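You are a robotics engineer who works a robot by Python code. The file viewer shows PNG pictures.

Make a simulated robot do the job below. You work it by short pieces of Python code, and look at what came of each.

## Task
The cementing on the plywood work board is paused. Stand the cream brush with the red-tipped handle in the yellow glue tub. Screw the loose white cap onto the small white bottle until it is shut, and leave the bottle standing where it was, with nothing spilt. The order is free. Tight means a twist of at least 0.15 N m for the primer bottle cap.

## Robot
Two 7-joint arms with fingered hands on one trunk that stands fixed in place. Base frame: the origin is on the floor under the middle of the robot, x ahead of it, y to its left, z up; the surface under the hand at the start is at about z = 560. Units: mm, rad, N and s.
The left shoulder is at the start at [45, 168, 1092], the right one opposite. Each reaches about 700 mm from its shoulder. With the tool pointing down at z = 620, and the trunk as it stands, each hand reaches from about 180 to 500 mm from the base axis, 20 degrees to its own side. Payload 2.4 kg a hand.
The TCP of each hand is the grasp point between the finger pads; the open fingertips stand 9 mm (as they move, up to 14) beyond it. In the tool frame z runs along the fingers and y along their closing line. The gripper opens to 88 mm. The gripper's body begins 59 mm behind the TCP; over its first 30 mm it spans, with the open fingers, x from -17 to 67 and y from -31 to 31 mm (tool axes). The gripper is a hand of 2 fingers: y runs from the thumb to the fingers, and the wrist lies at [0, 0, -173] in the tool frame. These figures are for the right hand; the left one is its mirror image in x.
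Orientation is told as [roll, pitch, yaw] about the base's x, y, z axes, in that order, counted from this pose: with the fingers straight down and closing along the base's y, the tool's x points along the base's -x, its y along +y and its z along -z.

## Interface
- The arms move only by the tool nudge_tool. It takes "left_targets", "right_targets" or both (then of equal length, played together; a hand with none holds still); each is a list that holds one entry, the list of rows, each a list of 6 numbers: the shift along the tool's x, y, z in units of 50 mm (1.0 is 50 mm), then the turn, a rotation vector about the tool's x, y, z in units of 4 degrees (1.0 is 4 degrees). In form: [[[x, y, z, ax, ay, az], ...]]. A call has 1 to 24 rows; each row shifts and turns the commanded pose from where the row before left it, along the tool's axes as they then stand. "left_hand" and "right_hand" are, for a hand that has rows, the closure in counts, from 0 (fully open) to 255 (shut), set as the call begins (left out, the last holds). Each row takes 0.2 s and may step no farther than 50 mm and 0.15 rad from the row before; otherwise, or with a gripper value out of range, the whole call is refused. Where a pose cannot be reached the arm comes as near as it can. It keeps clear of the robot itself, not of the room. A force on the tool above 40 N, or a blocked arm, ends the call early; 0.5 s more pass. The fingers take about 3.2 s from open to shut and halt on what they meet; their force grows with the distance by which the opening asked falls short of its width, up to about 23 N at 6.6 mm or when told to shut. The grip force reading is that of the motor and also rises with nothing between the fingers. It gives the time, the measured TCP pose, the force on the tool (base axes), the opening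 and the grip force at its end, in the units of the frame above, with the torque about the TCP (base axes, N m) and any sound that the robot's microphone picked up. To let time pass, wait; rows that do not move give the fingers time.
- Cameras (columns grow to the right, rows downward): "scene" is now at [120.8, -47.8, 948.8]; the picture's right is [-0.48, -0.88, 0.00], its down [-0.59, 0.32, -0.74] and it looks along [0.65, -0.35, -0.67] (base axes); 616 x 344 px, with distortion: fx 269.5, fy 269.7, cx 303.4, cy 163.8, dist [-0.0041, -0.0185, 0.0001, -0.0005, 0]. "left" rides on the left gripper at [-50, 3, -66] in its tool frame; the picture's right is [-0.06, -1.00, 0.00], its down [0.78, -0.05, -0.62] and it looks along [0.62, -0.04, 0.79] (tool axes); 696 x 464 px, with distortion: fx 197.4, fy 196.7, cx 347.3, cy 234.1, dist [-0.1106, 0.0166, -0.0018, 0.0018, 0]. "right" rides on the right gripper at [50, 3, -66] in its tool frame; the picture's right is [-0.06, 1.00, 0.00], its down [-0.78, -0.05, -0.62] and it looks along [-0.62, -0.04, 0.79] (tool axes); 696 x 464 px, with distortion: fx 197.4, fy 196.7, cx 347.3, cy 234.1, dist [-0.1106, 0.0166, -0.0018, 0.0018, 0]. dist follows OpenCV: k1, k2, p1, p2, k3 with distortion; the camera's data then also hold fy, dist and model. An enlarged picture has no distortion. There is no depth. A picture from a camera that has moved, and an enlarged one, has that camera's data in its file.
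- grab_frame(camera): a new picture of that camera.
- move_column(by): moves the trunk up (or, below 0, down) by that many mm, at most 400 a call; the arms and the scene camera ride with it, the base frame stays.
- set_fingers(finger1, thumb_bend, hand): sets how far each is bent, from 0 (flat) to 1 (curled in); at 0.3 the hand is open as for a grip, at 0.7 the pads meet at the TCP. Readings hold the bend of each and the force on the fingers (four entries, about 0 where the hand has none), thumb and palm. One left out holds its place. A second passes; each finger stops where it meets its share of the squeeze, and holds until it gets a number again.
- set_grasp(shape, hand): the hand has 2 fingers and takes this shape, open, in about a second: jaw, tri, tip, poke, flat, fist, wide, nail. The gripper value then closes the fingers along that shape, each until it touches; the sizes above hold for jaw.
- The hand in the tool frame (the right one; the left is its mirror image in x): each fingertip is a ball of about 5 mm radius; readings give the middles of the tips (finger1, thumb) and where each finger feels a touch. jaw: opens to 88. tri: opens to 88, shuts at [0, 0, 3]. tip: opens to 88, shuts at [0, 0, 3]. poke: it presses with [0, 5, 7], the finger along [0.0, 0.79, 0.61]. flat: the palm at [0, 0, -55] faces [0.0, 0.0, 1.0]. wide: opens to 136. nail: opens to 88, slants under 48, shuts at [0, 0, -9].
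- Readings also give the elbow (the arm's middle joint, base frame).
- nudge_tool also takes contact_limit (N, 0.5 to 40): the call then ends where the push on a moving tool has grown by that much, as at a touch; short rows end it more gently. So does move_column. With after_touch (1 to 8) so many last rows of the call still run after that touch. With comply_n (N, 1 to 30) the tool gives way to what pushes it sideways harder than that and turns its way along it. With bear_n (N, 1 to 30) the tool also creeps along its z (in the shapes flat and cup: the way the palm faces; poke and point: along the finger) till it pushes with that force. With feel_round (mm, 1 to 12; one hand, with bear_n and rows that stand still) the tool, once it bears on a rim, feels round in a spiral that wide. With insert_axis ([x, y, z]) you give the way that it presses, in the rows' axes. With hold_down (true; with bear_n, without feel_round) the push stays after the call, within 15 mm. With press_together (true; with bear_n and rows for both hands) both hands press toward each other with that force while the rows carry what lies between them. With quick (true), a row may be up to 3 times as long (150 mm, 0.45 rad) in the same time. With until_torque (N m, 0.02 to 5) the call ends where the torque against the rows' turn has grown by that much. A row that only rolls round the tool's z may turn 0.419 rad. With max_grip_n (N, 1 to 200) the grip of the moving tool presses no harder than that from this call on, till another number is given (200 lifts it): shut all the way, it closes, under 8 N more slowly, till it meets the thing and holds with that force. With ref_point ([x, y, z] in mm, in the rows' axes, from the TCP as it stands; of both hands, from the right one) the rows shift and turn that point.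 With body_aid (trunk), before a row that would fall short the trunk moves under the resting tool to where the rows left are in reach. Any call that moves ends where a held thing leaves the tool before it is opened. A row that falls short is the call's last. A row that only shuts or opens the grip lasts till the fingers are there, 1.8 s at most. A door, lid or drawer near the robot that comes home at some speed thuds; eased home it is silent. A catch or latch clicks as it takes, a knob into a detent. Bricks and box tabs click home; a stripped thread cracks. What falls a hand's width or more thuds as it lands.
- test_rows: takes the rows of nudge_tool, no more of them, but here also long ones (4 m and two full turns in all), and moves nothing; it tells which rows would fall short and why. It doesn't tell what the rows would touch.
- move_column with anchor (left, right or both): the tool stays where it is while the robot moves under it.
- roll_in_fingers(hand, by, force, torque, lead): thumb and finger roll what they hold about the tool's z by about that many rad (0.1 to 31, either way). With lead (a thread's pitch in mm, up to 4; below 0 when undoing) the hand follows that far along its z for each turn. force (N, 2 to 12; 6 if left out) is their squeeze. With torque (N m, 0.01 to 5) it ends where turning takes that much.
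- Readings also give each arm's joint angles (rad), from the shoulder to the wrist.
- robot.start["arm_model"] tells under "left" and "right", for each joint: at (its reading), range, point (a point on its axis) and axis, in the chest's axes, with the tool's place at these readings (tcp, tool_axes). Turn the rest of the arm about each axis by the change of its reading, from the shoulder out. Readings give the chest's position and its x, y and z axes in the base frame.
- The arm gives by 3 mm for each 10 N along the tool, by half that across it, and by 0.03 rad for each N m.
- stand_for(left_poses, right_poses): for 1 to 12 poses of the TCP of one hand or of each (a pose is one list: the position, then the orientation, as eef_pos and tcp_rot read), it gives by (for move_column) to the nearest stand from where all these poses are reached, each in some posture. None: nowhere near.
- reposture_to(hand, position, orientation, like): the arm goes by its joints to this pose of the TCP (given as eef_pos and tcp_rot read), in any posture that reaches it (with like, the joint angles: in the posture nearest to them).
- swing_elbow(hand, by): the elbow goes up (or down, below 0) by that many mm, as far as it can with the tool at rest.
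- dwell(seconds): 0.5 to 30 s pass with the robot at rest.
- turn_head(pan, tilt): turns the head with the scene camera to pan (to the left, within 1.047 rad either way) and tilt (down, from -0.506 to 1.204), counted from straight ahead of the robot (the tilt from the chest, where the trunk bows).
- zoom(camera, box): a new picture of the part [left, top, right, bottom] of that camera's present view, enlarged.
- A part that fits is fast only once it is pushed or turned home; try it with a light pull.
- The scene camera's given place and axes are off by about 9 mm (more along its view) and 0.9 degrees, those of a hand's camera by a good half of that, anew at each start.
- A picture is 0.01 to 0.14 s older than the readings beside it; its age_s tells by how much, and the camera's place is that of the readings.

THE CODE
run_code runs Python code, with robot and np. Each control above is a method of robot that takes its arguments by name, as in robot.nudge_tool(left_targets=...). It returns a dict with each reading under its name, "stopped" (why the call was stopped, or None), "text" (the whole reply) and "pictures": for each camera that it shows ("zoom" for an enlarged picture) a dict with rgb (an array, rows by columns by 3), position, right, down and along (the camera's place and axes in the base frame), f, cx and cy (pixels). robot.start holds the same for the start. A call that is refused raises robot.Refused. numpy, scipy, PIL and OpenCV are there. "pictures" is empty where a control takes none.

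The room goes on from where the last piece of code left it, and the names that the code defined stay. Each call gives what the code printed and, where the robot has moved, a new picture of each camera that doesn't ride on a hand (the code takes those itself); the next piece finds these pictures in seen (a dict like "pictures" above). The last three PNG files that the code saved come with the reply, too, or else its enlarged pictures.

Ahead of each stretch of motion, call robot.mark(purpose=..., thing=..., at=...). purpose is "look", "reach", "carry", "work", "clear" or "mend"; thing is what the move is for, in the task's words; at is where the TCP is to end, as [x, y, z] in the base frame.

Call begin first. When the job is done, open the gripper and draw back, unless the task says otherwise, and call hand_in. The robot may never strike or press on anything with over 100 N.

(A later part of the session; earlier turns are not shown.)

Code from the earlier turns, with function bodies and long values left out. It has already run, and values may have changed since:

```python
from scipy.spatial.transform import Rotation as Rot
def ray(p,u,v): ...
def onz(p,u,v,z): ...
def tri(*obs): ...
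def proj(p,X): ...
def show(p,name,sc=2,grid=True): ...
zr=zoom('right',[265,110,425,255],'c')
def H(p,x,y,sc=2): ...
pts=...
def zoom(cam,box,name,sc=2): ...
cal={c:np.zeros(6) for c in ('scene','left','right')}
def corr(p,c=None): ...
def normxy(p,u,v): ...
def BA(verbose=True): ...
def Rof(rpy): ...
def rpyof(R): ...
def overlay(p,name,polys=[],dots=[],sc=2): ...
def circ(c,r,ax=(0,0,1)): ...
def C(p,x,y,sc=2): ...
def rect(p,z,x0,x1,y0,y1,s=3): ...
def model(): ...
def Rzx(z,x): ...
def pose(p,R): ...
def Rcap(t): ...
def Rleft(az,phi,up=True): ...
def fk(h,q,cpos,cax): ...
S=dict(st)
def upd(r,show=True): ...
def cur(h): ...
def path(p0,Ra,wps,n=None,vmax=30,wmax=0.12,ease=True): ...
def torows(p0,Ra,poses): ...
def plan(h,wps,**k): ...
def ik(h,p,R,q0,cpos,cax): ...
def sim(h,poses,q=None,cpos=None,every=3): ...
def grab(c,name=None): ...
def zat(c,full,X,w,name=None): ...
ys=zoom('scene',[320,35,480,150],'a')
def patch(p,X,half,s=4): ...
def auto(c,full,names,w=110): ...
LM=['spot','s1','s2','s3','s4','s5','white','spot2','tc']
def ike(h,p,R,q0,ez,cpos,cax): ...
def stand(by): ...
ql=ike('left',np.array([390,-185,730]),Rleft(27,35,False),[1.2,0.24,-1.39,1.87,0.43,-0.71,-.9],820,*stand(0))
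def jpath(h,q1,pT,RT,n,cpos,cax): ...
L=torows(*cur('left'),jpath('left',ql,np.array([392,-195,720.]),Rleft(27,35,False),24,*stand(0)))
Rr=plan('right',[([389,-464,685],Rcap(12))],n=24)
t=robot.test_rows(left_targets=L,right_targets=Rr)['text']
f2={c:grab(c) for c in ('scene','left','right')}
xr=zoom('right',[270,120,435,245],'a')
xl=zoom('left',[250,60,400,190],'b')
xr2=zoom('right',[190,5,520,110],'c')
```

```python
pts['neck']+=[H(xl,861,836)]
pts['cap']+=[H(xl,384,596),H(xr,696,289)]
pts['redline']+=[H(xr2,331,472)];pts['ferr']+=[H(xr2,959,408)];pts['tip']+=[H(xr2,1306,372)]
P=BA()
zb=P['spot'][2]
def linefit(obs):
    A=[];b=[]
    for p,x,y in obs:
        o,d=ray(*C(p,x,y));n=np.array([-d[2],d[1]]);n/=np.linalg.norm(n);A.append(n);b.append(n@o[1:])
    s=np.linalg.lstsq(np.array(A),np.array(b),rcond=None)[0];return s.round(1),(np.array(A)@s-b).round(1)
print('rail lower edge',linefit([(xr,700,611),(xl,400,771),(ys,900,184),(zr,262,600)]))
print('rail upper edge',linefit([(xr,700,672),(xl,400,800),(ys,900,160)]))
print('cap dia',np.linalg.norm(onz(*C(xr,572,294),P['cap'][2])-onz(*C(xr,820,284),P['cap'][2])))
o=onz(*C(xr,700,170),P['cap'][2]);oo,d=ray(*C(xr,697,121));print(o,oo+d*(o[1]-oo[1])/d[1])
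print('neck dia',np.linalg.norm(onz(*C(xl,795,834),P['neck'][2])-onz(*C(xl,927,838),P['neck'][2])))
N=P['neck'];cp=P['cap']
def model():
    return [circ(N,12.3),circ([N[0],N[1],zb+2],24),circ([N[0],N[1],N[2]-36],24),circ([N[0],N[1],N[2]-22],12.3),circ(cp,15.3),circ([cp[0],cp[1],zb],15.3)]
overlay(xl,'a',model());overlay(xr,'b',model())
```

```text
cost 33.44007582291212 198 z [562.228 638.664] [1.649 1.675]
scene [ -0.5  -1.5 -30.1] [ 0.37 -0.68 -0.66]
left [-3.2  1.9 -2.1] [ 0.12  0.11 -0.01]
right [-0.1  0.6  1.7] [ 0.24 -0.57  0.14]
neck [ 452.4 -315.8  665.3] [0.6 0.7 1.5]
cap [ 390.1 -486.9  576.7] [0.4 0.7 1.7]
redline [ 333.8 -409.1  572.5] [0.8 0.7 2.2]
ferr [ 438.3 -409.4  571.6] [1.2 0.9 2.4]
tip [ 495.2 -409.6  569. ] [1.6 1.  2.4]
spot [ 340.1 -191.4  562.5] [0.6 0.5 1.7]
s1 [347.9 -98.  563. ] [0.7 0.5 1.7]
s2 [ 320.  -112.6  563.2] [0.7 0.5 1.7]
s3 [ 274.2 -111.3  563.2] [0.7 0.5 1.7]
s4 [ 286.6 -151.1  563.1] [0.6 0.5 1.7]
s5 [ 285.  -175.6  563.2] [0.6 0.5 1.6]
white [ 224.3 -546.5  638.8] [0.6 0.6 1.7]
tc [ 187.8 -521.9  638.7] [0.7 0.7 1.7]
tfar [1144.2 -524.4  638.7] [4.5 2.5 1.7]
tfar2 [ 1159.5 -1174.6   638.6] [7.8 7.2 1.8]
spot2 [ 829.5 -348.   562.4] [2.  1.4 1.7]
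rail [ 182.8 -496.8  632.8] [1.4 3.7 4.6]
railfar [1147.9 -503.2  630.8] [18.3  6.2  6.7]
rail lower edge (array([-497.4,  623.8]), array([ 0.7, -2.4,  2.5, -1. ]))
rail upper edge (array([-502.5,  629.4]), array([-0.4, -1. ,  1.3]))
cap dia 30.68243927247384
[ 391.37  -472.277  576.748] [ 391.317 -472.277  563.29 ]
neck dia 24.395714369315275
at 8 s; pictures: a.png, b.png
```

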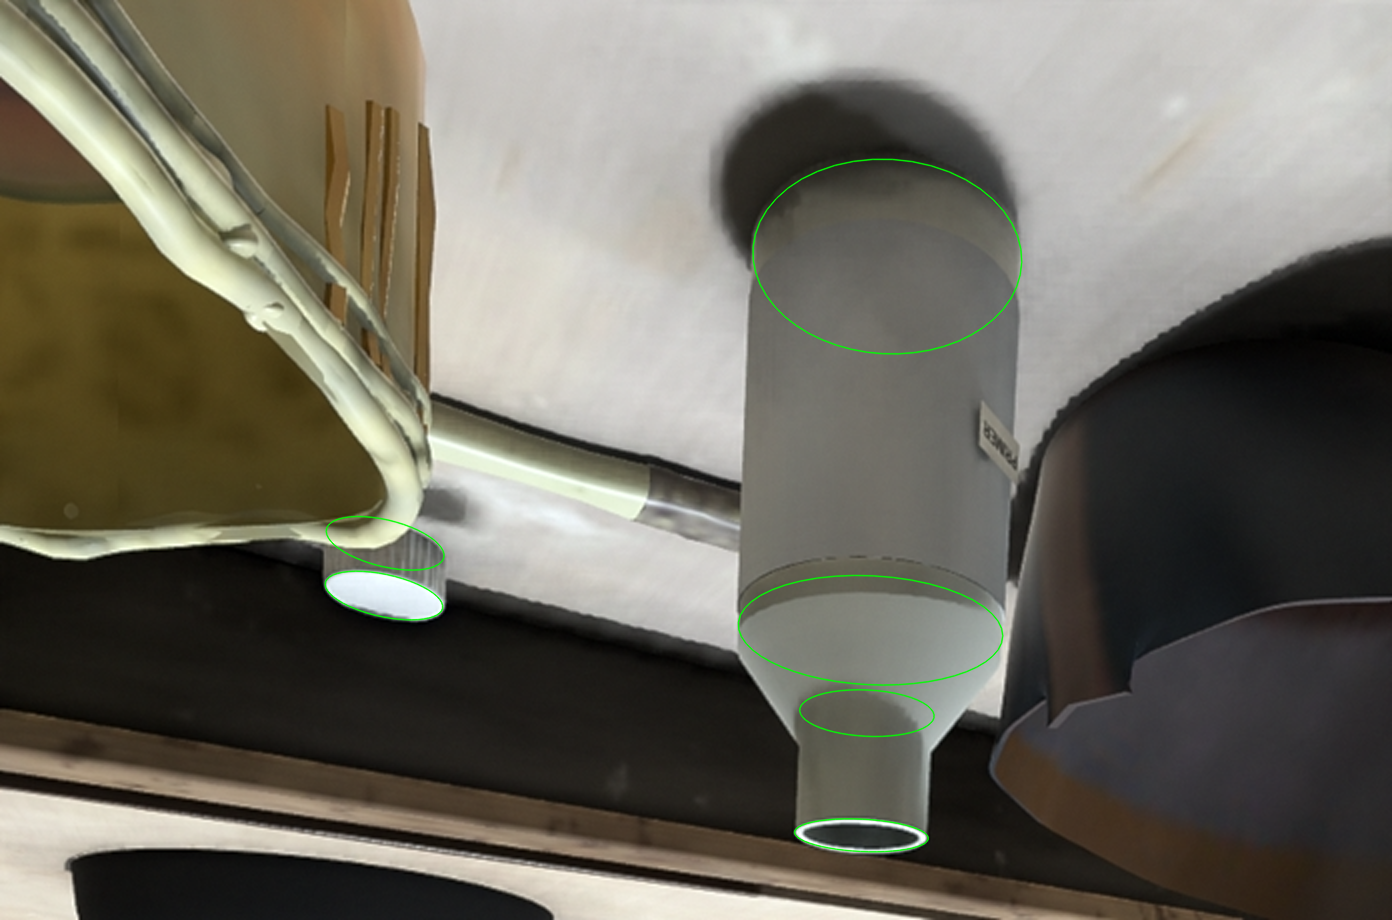

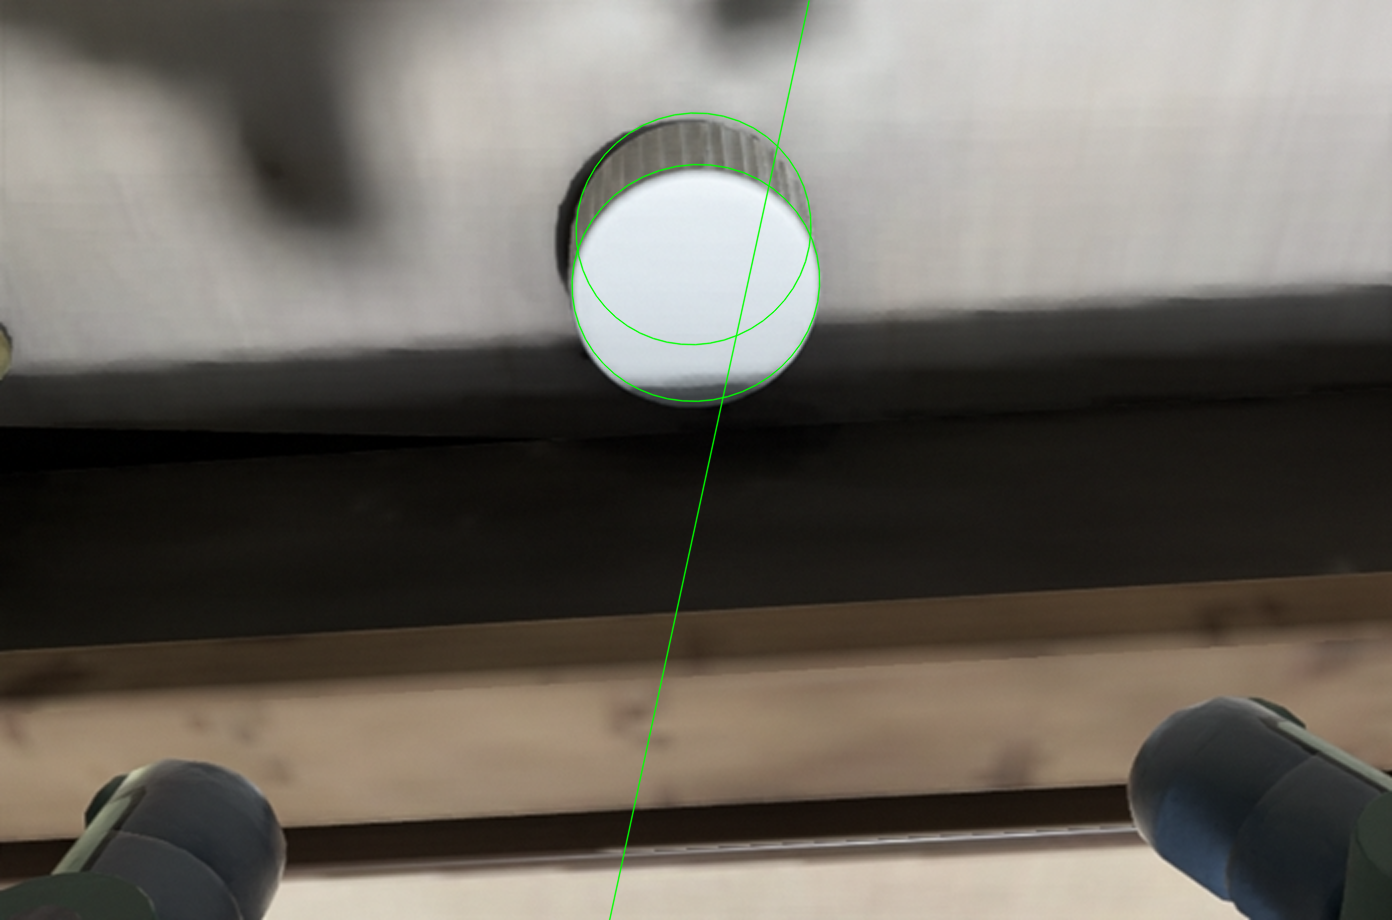

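```python
def brief(r,hs=('left','right')):
    upd(r,False);print('t',r['time'],'stopped',r['stopped'])
    for l in r['text'].split('\n'):
        if any(l.startswith(h+'_') or l.startswith(h+' ') for h in ('left','right') if h not in hs): continue
        if l.startswith(('time','chest axes','head pan','trunk travel')) or '_shape' in l: continue
        print(' ',l)
    return r
robot.mark(purpose='reach',thing='loose white cap',at=[389,-463,685])
r=brief(robot.move_column(by=-110,anchor='both'))
robot.mark(purpose='look',thing='small white bottle',at=[389,-463,685])
r=upd(robot.turn_head(pan=-0.78,tilt=0.02),False)
```

```text
t 10.6 stopped None
  left_eef_pos: [390.0, -193.6, 720.8]
  left_tcp_rot: [-0.014, 0.958, 2.028]
  left_wrist_force: [0.6, -0.7, -0.1]
  left_ft_torque: [-0.02, 0.0, 0.03]
  left_finger_gap: 72.3
  left_grasp_force: 0.1
  left_bend: [0.37, 0.38]
  left_finger forces: [0.1, 0.0, 0.0, 0.0, 0.1, 0.0]
  left_fingertips: [[-0.9, 40.9, 4.4], [0.0, -42.1, 2.8]]
  left_joint angles: [2.171, 0.106, -1.834, 2.018, 0.719, -0.721, -0.216]
  left_elbow: [361.3, 169.5, 897.6]
  right_eef_pos: [388.7, -461.1, 686.7]
  right_tcp_rot: [0.003, -0.205, -1.57]
  right_wrist_force: [0.9, 0.7, -1.0]
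  right_ft_torque: [-0.03, 0.01, -0.01]
  right_finger_gap: 50.0
  right_grasp_force: 0.0
  right_bend: [0.47, 0.47]
  right_finger forces: [0.0, 0.1, 0.1, 0.0, 0.0, 0.0]
  right_fingertips: [[0.7, 30.3, 2.4], [1.3, -30.4, 3.0]]
  right_joint angles: [0.688, 1.318, -0.03, 1.691, 1.141, -1.95, 0.051]
  right_elbow: [148.8, -430.2, 776.3]
  chest position: [82.8, -1.5, 834.4]
at 12 s; pictures: scene
```

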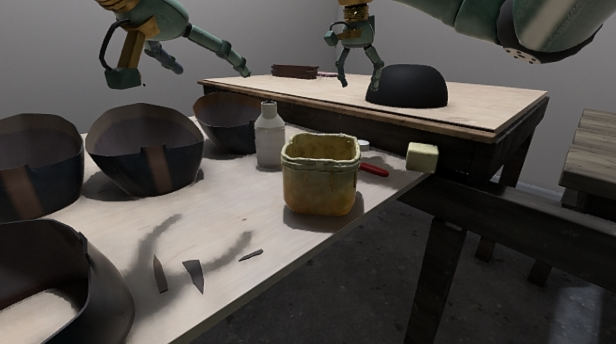

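```python
f3={'scene':grab('scene')};print(f3['scene']['position'])
auto('scene',f3['scene'],['spot','s1','s2','s3','s4','s5'])
ws=zoom('scene',[245,70,400,180],'a')
zoom('scene',[300,0,420,110],'b')
Rg=Rleft(27,30,False);zt=Rg[:,2]
Bg=np.array([N[0],N[1],607.])-zt*1.0
wl=[(Bg-zt*85+[0,0,8],Rg),(Bg-zt*45,Rg)]
Rc=Rcap(8);Cg=np.array([390.1,-487.2,569.8])-Rc[:,2]*2.7
wr=[(Cg-Rc[:,2]*24,Rc)]
sim('left',path(*cur('left'),wl,n=9));sim('right',path(*cur('right'),wr,n=9))
print(robot.test_rows(left_targets=plan('left',wl+[(Bg,Rg)],n=12),right_targets=plan('right',wr+[(Cg,Rc)],n=12))['text'])
```

```text
[126.  -78.8 727.4]
scene spot 1.0 [-1.25  0.75]
scene s1 0.47 [-10.    2.5]
scene s2 0.97 [0. 1.]
scene s3 0.99 [-1.75  1.25]
scene s4 0.7 [-2.25 -1.25]
scene s5 0.93 [-1.5  0.5]
0 [ 392. -197.  715.] [ 2.14  0.09 -1.84  1.99  0.69 -0.71 -0.22] 0.0 elbow [364. 166. 890.]
3 [ 408. -229.  679.] [ 1.98 -0.01 -1.87  1.81  0.52 -0.68 -0.2 ] 0.0 elbow [369. 140. 846.]
6 [ 427. -266.  642.] [ 1.85 -0.14 -1.9   1.55  0.43 -0.58 -0.21] 0.0 elbow [362. 106. 809.]
8 [ 434. -280.  630.] [ 1.81 -0.2  -1.92  1.44  0.43 -0.53 -0.23] 0.0 elbow [357.  90. 800.]
0 [ 388. -463.  682.] [ 0.69  1.31 -0.04  1.67  1.13 -1.93  0.04] 0.0 elbow [ 150. -428.  772.]
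3 [ 389. -471.  648.] [ 0.57  1.28 -0.01  1.62  1.11 -1.83  0.  ] 0.0 elbow [ 145. -427.  762.]
6 [ 390. -480.  610.] [ 0.51  1.24 -0.02  1.54  1.09 -1.73 -0.05] 0.0 elbow [ 143. -423.  748.]
8 [ 390. -483.  596.] [ 0.51  1.22 -0.03  1.51  1.07 -1.7  -0.07] 0.0 elbow [ 143. -422.  743.]
every row is in reach
left fingertips at the last pose, as now bent (base frame): [[417.0, -337.0, 606.0], [490.0, -299.0, 606.0]]
right fingertips at the last pose, as now bent (base frame): [[420.0, -488.0, 568.0], [359.0, -488.0, 568.0]]
at 12 s; pictures: scene, a.png, b.png
```

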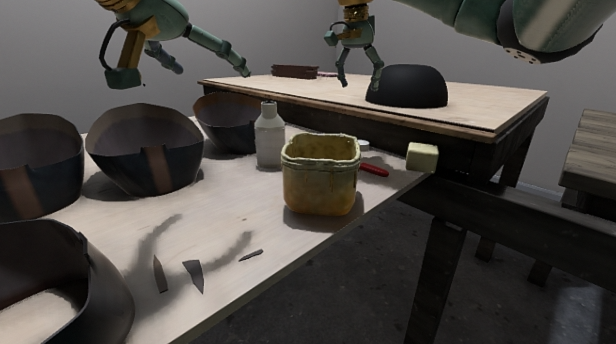

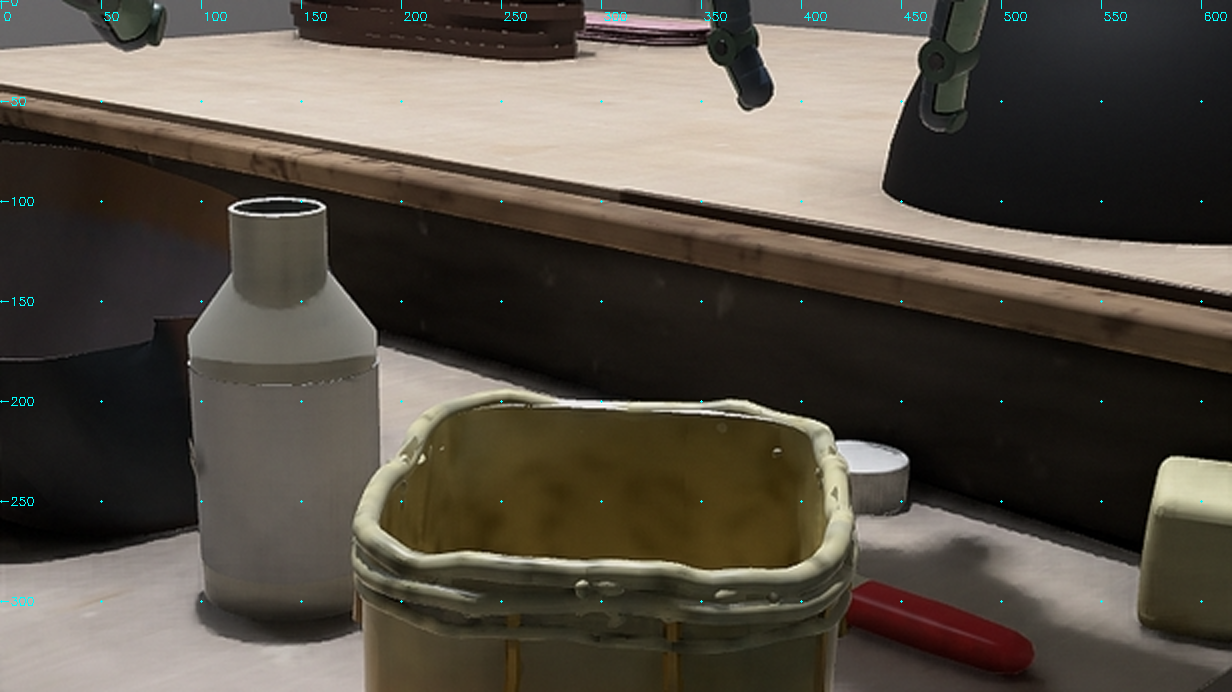

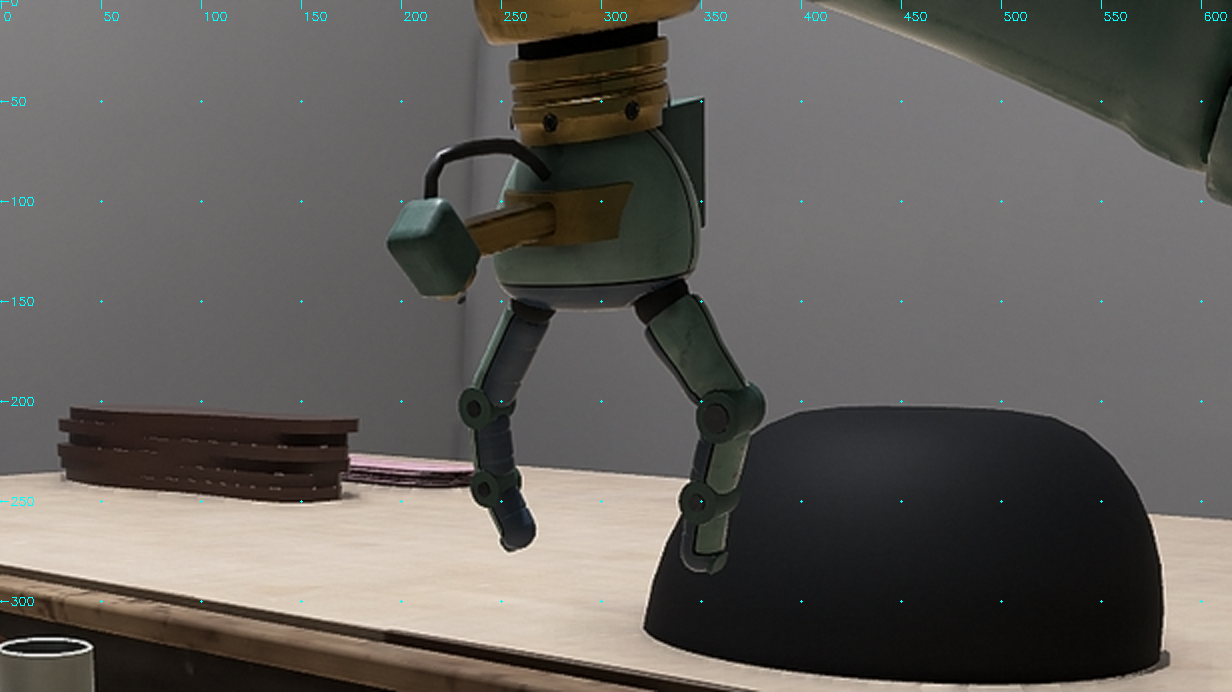

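```python
pts['neck']+=[H(ws,277,207)]
P=BA(False);N=P['neck'];print(N,P['cap'],P['spot'])
Rg=Rleft(24,30,False);zt=Rg[:,2]
Bg=np.array([N[0],N[1],607.])-zt*1.0
wl=[(Bg-zt*85+[0,0,8],Rg),(Bg-zt*35,Rg)]
robot.mark(purpose='reach',thing='loose white cap',at=[float(a) for a in Cg])
r=brief(robot.nudge_tool(left_targets=plan('left',wl,n=9),right_targets=plan('right',wr,n=9)))
f4={c:grab(c) for c in ('scene','left','right')}
vr=zoom('right',[250,140,450,290],'a');vl=zoom('left',[200,40,520,330],'b');vs=zoom('scene',[215,70,440,190],'c')
```

```text
[ 452.825 -316.428  663.34 ] [ 390.109 -487.4    574.676] [ 340.689 -191.524  560.819]
t 14.0 stopped None
  left_eef_pos: [439.3, -287.8, 624.3]
  left_tcp_rot: [0.008, 1.048, 2.0]
  left_wrist_force: [0.4, -0.6, -0.2]
  left_ft_torque: [-0.02, 0.02, -0.01]
  left_finger_gap: 72.3
  left_grasp_force: 0.0
  left_bend: [0.37, 0.38]
  left_finger forces: [0.0, 0.1, 0.0, 0.0, 0.1, 0.0]
  left_fingertips: [[-0.9, 40.9, 4.4], [0.0, -42.1, 2.8]]
  left_joint angles: [1.81, -0.211, -1.925, 1.377, 0.473, -0.449, -0.291]
  left_elbow: [354.4, 85.0, 797.5]
  right_eef_pos: [389.9, -484.9, 595.9]
  right_tcp_rot: [0.003, -0.143, -1.572]
  right_wrist_force: [1.6, -0.5, -0.7]
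  right_ft_torque: [0.02, 0.01, 0.0]
  right_finger_gap: 50.0
  right_grasp_force: 0.0
  right_bend: [0.47, 0.47]
  right_finger forces: [0.0, 0.0, 0.0, 0.0, 0.0, 0.0]
  right_fingertips: [[0.7, 30.3, 2.4], [1.3, -30.4, 3.0]]
  right_joint angles: [0.52, 1.344, -0.169, 1.529, 1.201, -1.59, -0.005]
  right_elbow: [138.8, -431.7, 772.1]
  left joints allow a turn about the tool's z of: [3.665, -4.712]
  right joints allow a turn about the tool's z of: [3.316, -2.967]
  chest position: [82.9, -2.0, 834.2]
at 14 s; pictures: scene, a.png, b.png, c.png
```

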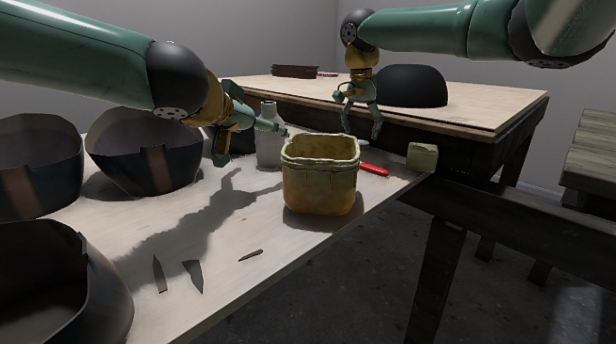

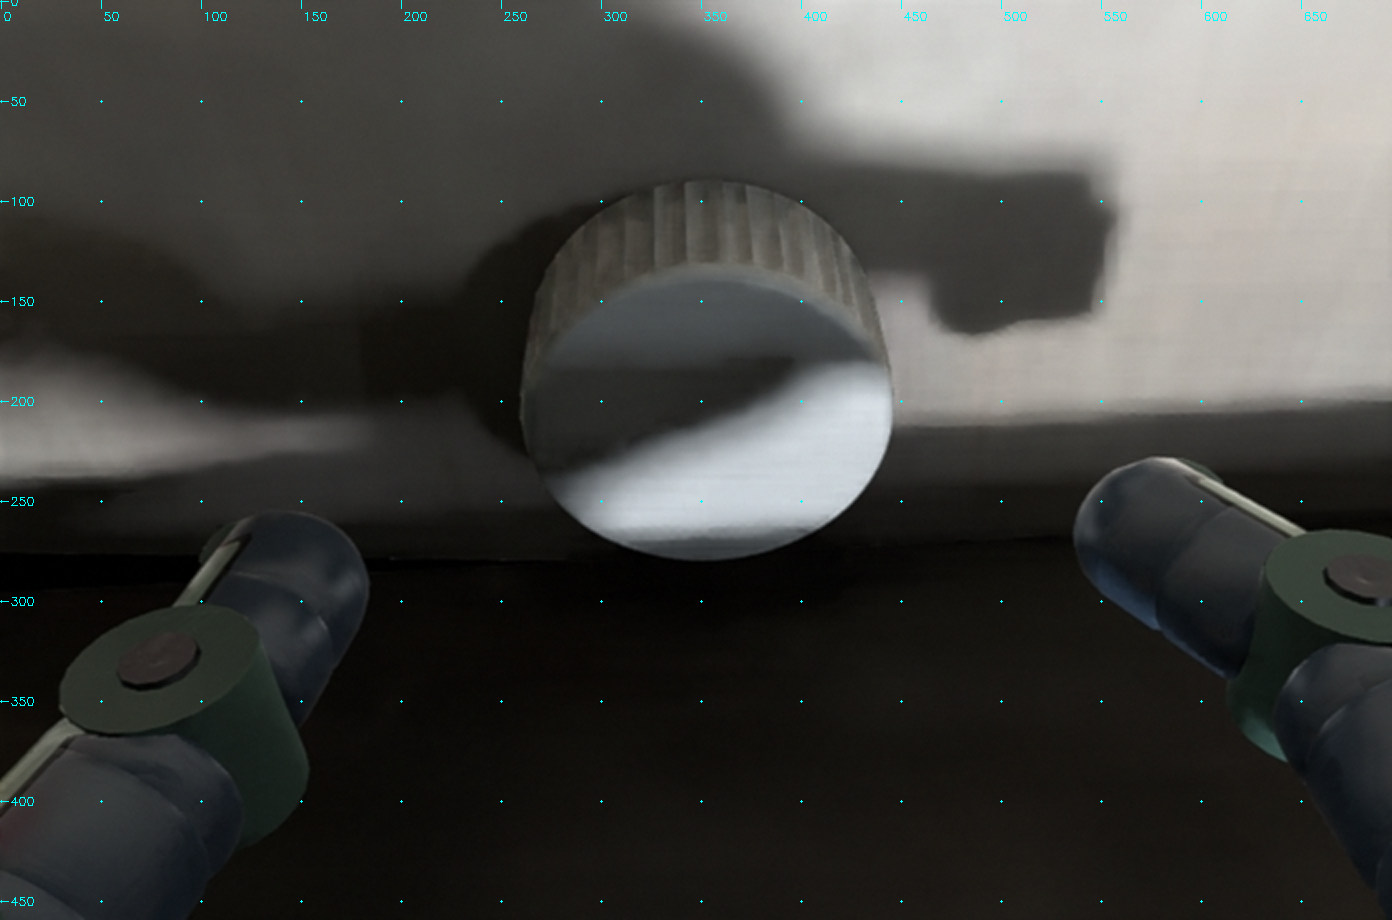

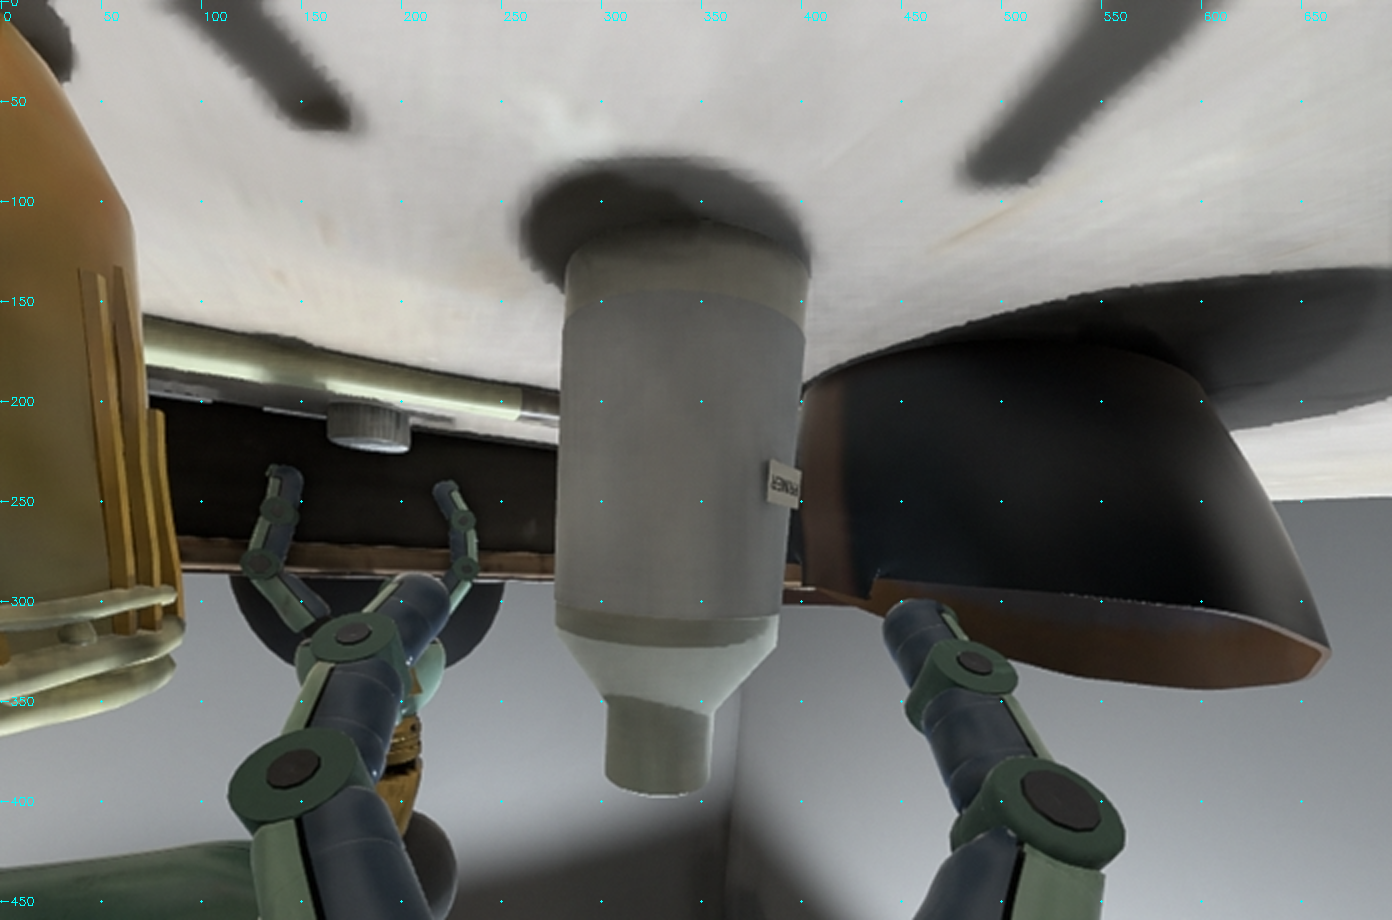

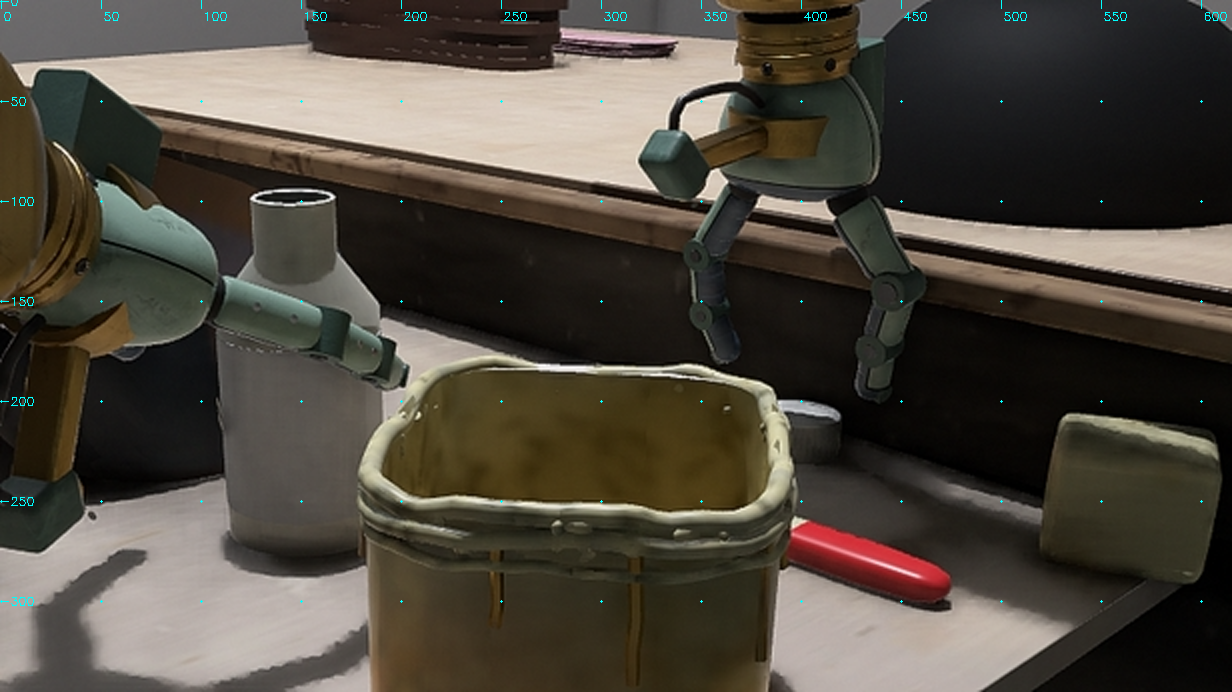

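```python
def tips(h):
    p,R=cur(h);return [p+R@np.array(t) for t in S[h+'_fingertips']]
def fitcirc(p,uvs,z):
    X=np.array([onz(*C(p,*uv),z) for uv in uvs]);A=np.c_[2*X[:,:2],np.ones(len(X))];s=np.linalg.lstsq(A,(X[:,:2]**2).sum(1),rcond=None)[0]
    return np.r_[s[:2],z],np.sqrt(s[2]+s[:2]@s[:2])
cc,rr=fitcirc(vr,[(710,262),(522,415),(700,561),(892,405),(590,522),(830,515),(850,325)],575);print(cc,rr)
pts['cap'].append((vr,*proj(corr(vr),cc)[0]));pts['cap'].append(H(vl,369,445))
P=BA(False);N=P['neck'];cp=P['cap'];zb=P['spot'][2];print(N,cp,zb,cal)
vl2=zoom('left',[240,115,320,175],'a')
overlay(vl2,'a',model()[4:]+[circ(t,5,t-vl2['position']) for t in tips('right')])
overlay(vl,'b',model()+[circ(t,5,t-vl['position']) for t in tips('left')])
overlay(vr,'c',model()[4:]+[circ(t,5,t-vr['position']) for t in tips('right')])
print(tips('right'),tips('left'))
```

```text
[ 390.759 -486.782  575.   ] 15.16747305504944
[ 452.951 -316.523  663.355] [ 390.084 -487.271  574.877] 560.9795769423149 {'scene': array([ -1.284,  -0.9  , -28.123,   0.006,  -0.01 ,  -0.01 ]), 'left': array([-2.704, -0.015, -1.76 ,  0.002,  0.   ,  0.001]), 'right': array([-0.544, -0.258,  3.085,  0.004, -0.01 ,  0.005])}
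[array([ 420.207, -484.573,  593.515]), array([ 359.51 , -484.017,  592.655])] [array([ 403.36 , -307.634,  621.487]), array([ 478.691, -272.761,  622.734])]
at 14 s; pictures: a.png, b.png, c.png
```

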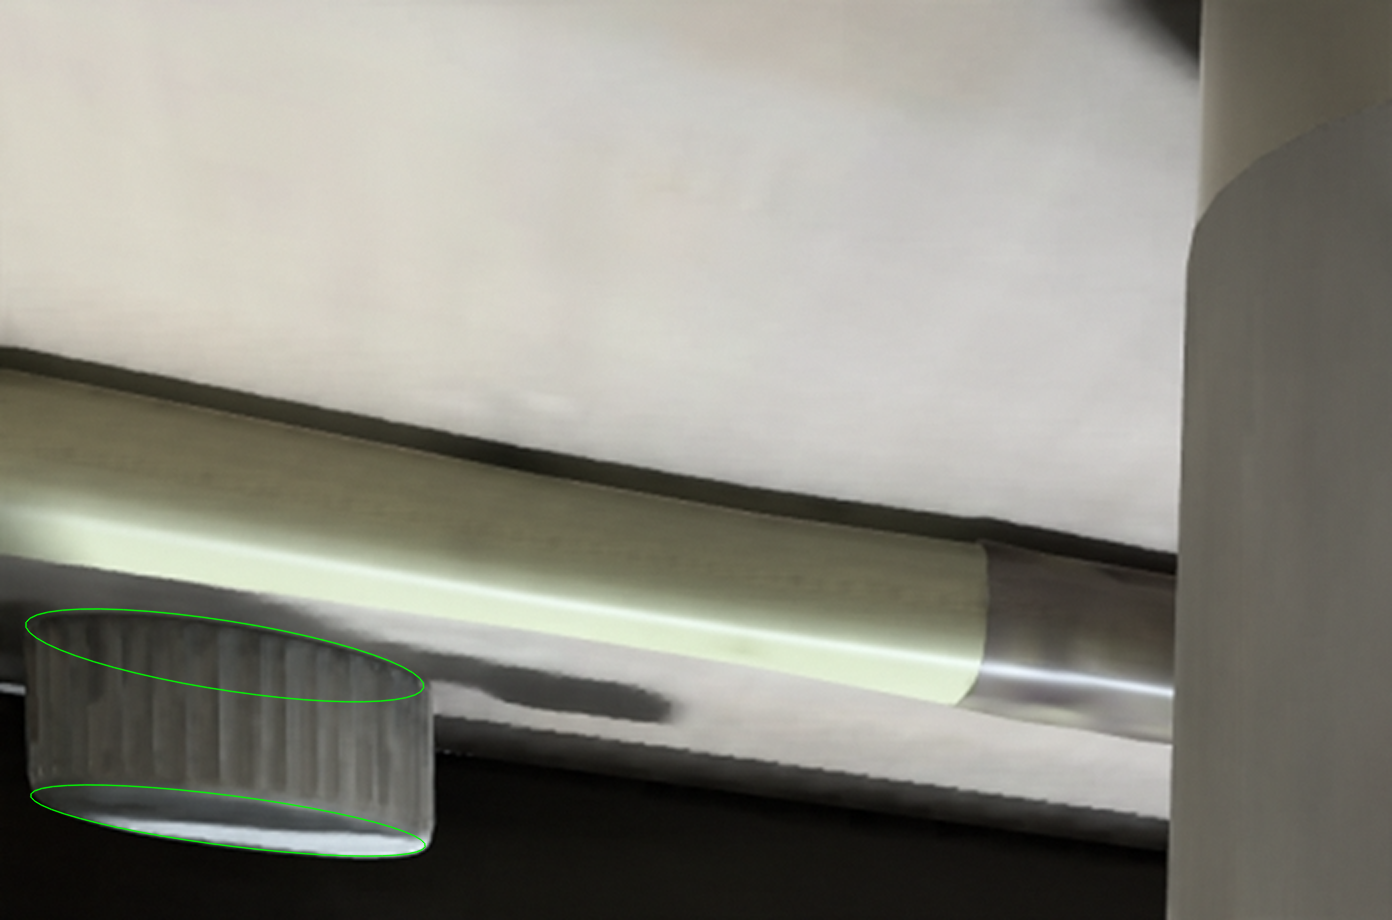

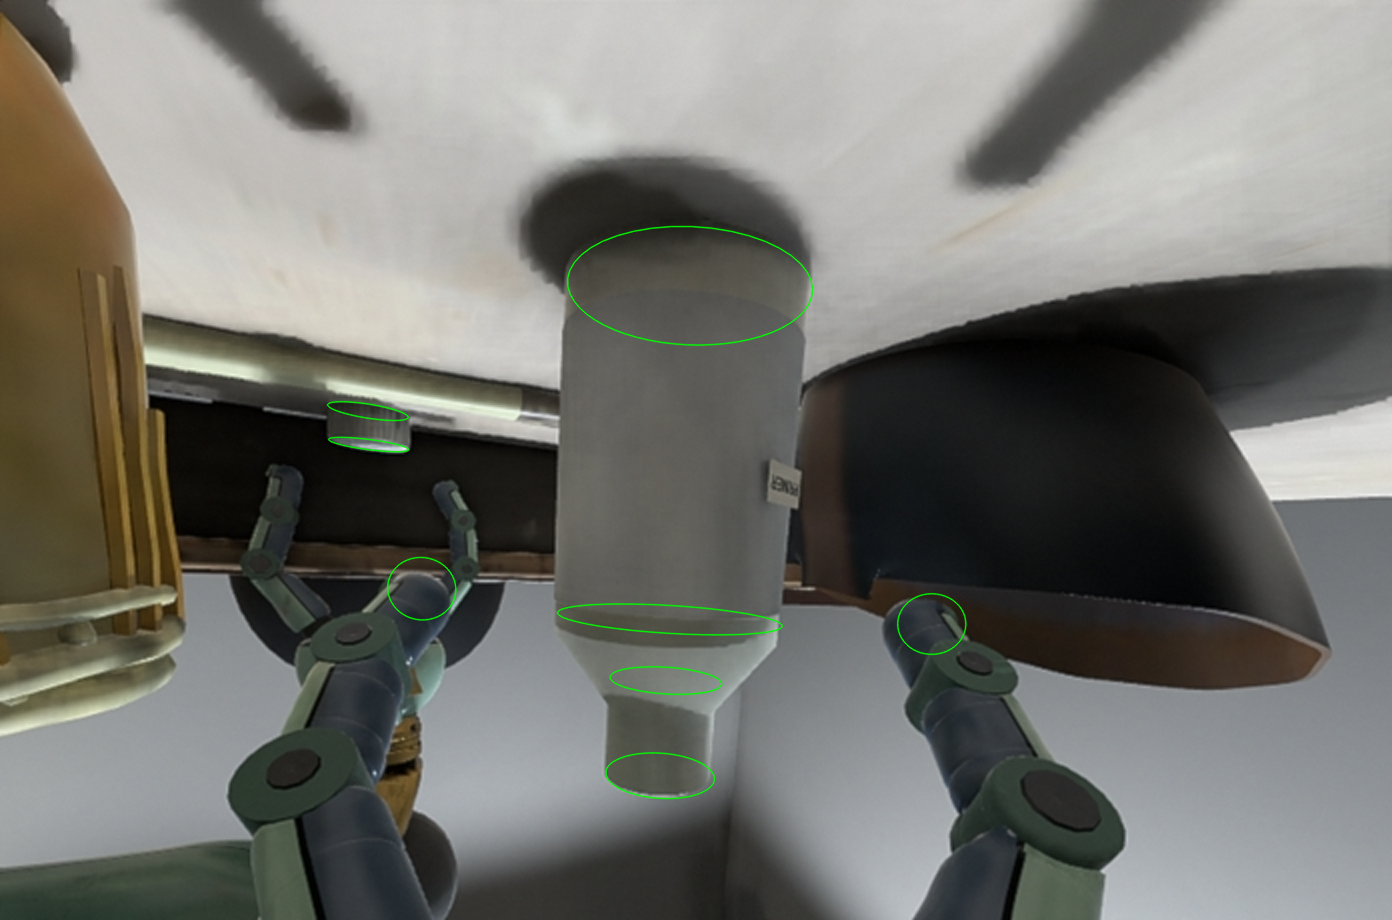

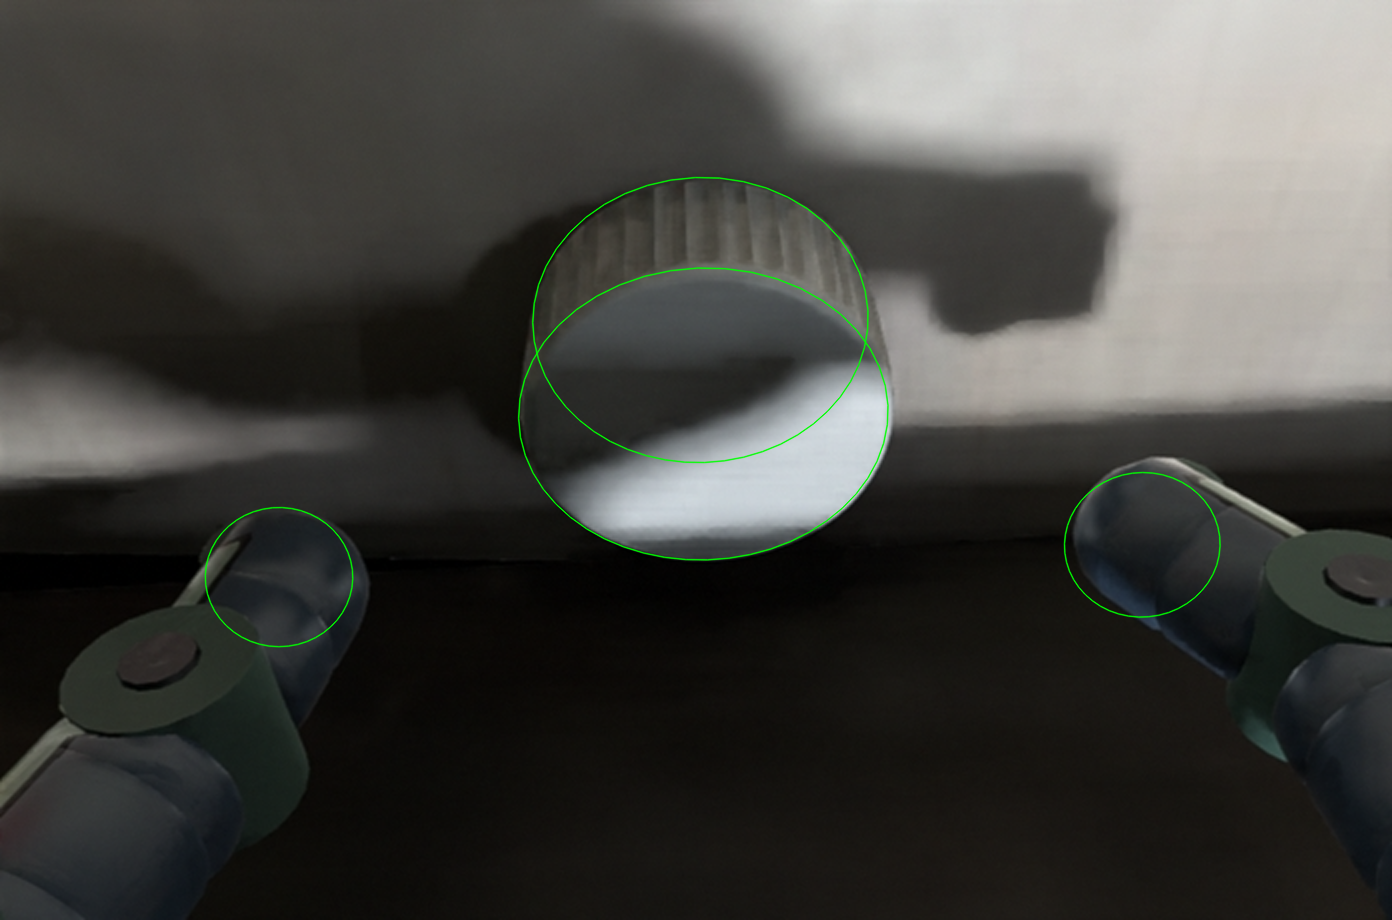

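```python
Cg=np.array([390.5,-487.1,568.5])-Rc@np.array([1.0,0,2.7])
hz=np.r_[zt[:2],0];hz/=np.linalg.norm(hz)
Bg=np.array([452.6,-316.6,606.])+hz*1.0-Rg@np.array([-.4,-.5,3.2])
robot.mark(purpose='reach',thing='loose white cap',at=[float(a) for a in Cg])
r=brief(robot.nudge_tool(left_targets=plan('left',[(Bg,Rg)],n=6),right_targets=plan('right',[(Cg,Rc)],n=6),left_hand=75,right_hand=130,contact_limit=5))
print(Cg,Bg,tips('right'),tips('left'))
vr=zoom('right',[250,150,450,300],'a');vl=zoom('left',[200,60,520,350],'b');vs=zoom('scene',[215,70,440,190],'c')
```

```text
t 16.0 stopped None
  left_eef_pos: [452.3, -314.8, 608.3]
  left_tcp_rot: [0.009, 1.047, 1.993]
  left_wrist_force: [0.0, 0.0, 0.2]
  left_ft_torque: [0.01, -0.03, 0.02]
  left_finger_gap: 61.9
  left_grasp_force: 0.1
  left_bend: [0.41, 0.43]
  left_finger forces: [0.0, 0.0, 0.0, 0.1, 0.0, 0.1]
  left_fingertips: [[0.2, 36.8, 4.6], [0.2, -37.4, 3.3]]
  left_joint angles: [1.784, -0.353, -1.997, 1.119, 0.564, -0.314, -0.339]
  left_elbow: [340.2, 51.4, 792.9]
  right_eef_pos: [391.0, -487.7, 569.8]
  right_tcp_rot: [-0.001, -0.142, -1.57]
  right_wrist_force: [0.4, 0.8, -0.1]
  right_ft_torque: [-0.01, -0.03, 0.0]
  right_finger_gap: 42.7
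  right_grasp_force: 0.1
  right_bend: [0.51, 0.5]
  right_finger forces: [0.0, 0.1, 0.0, 0.0, 0.0, 0.0]
  right_fingertips: [[0.2, 27.0, 3.1], [-0.1, -26.5, 2.7]]
  right_joint angles: [0.517, 1.297, -0.201, 1.484, 1.157, -1.545, -0.026]
  right_elbow: [141.6, -430.4, 757.8]
  left joints allow a turn about the tool's z of: [2.967, -4.538]
  right joints allow a turn about the tool's z of: [3.491, -2.967]
  chest position: [82.2, -3.0, 835.3]
[ 390.5   -487.715  571.313] [ 451.504 -315.368  607.946] [array([ 417.997, -487.923,  566.676]), array([ 364.498, -488.198,  567.168])] [array([ 420.251, -333.359,  606.338]), array([ 487.719, -302.451,  606.654])]
at 16 s; pictures: scene, a.png, b.png, c.png
```

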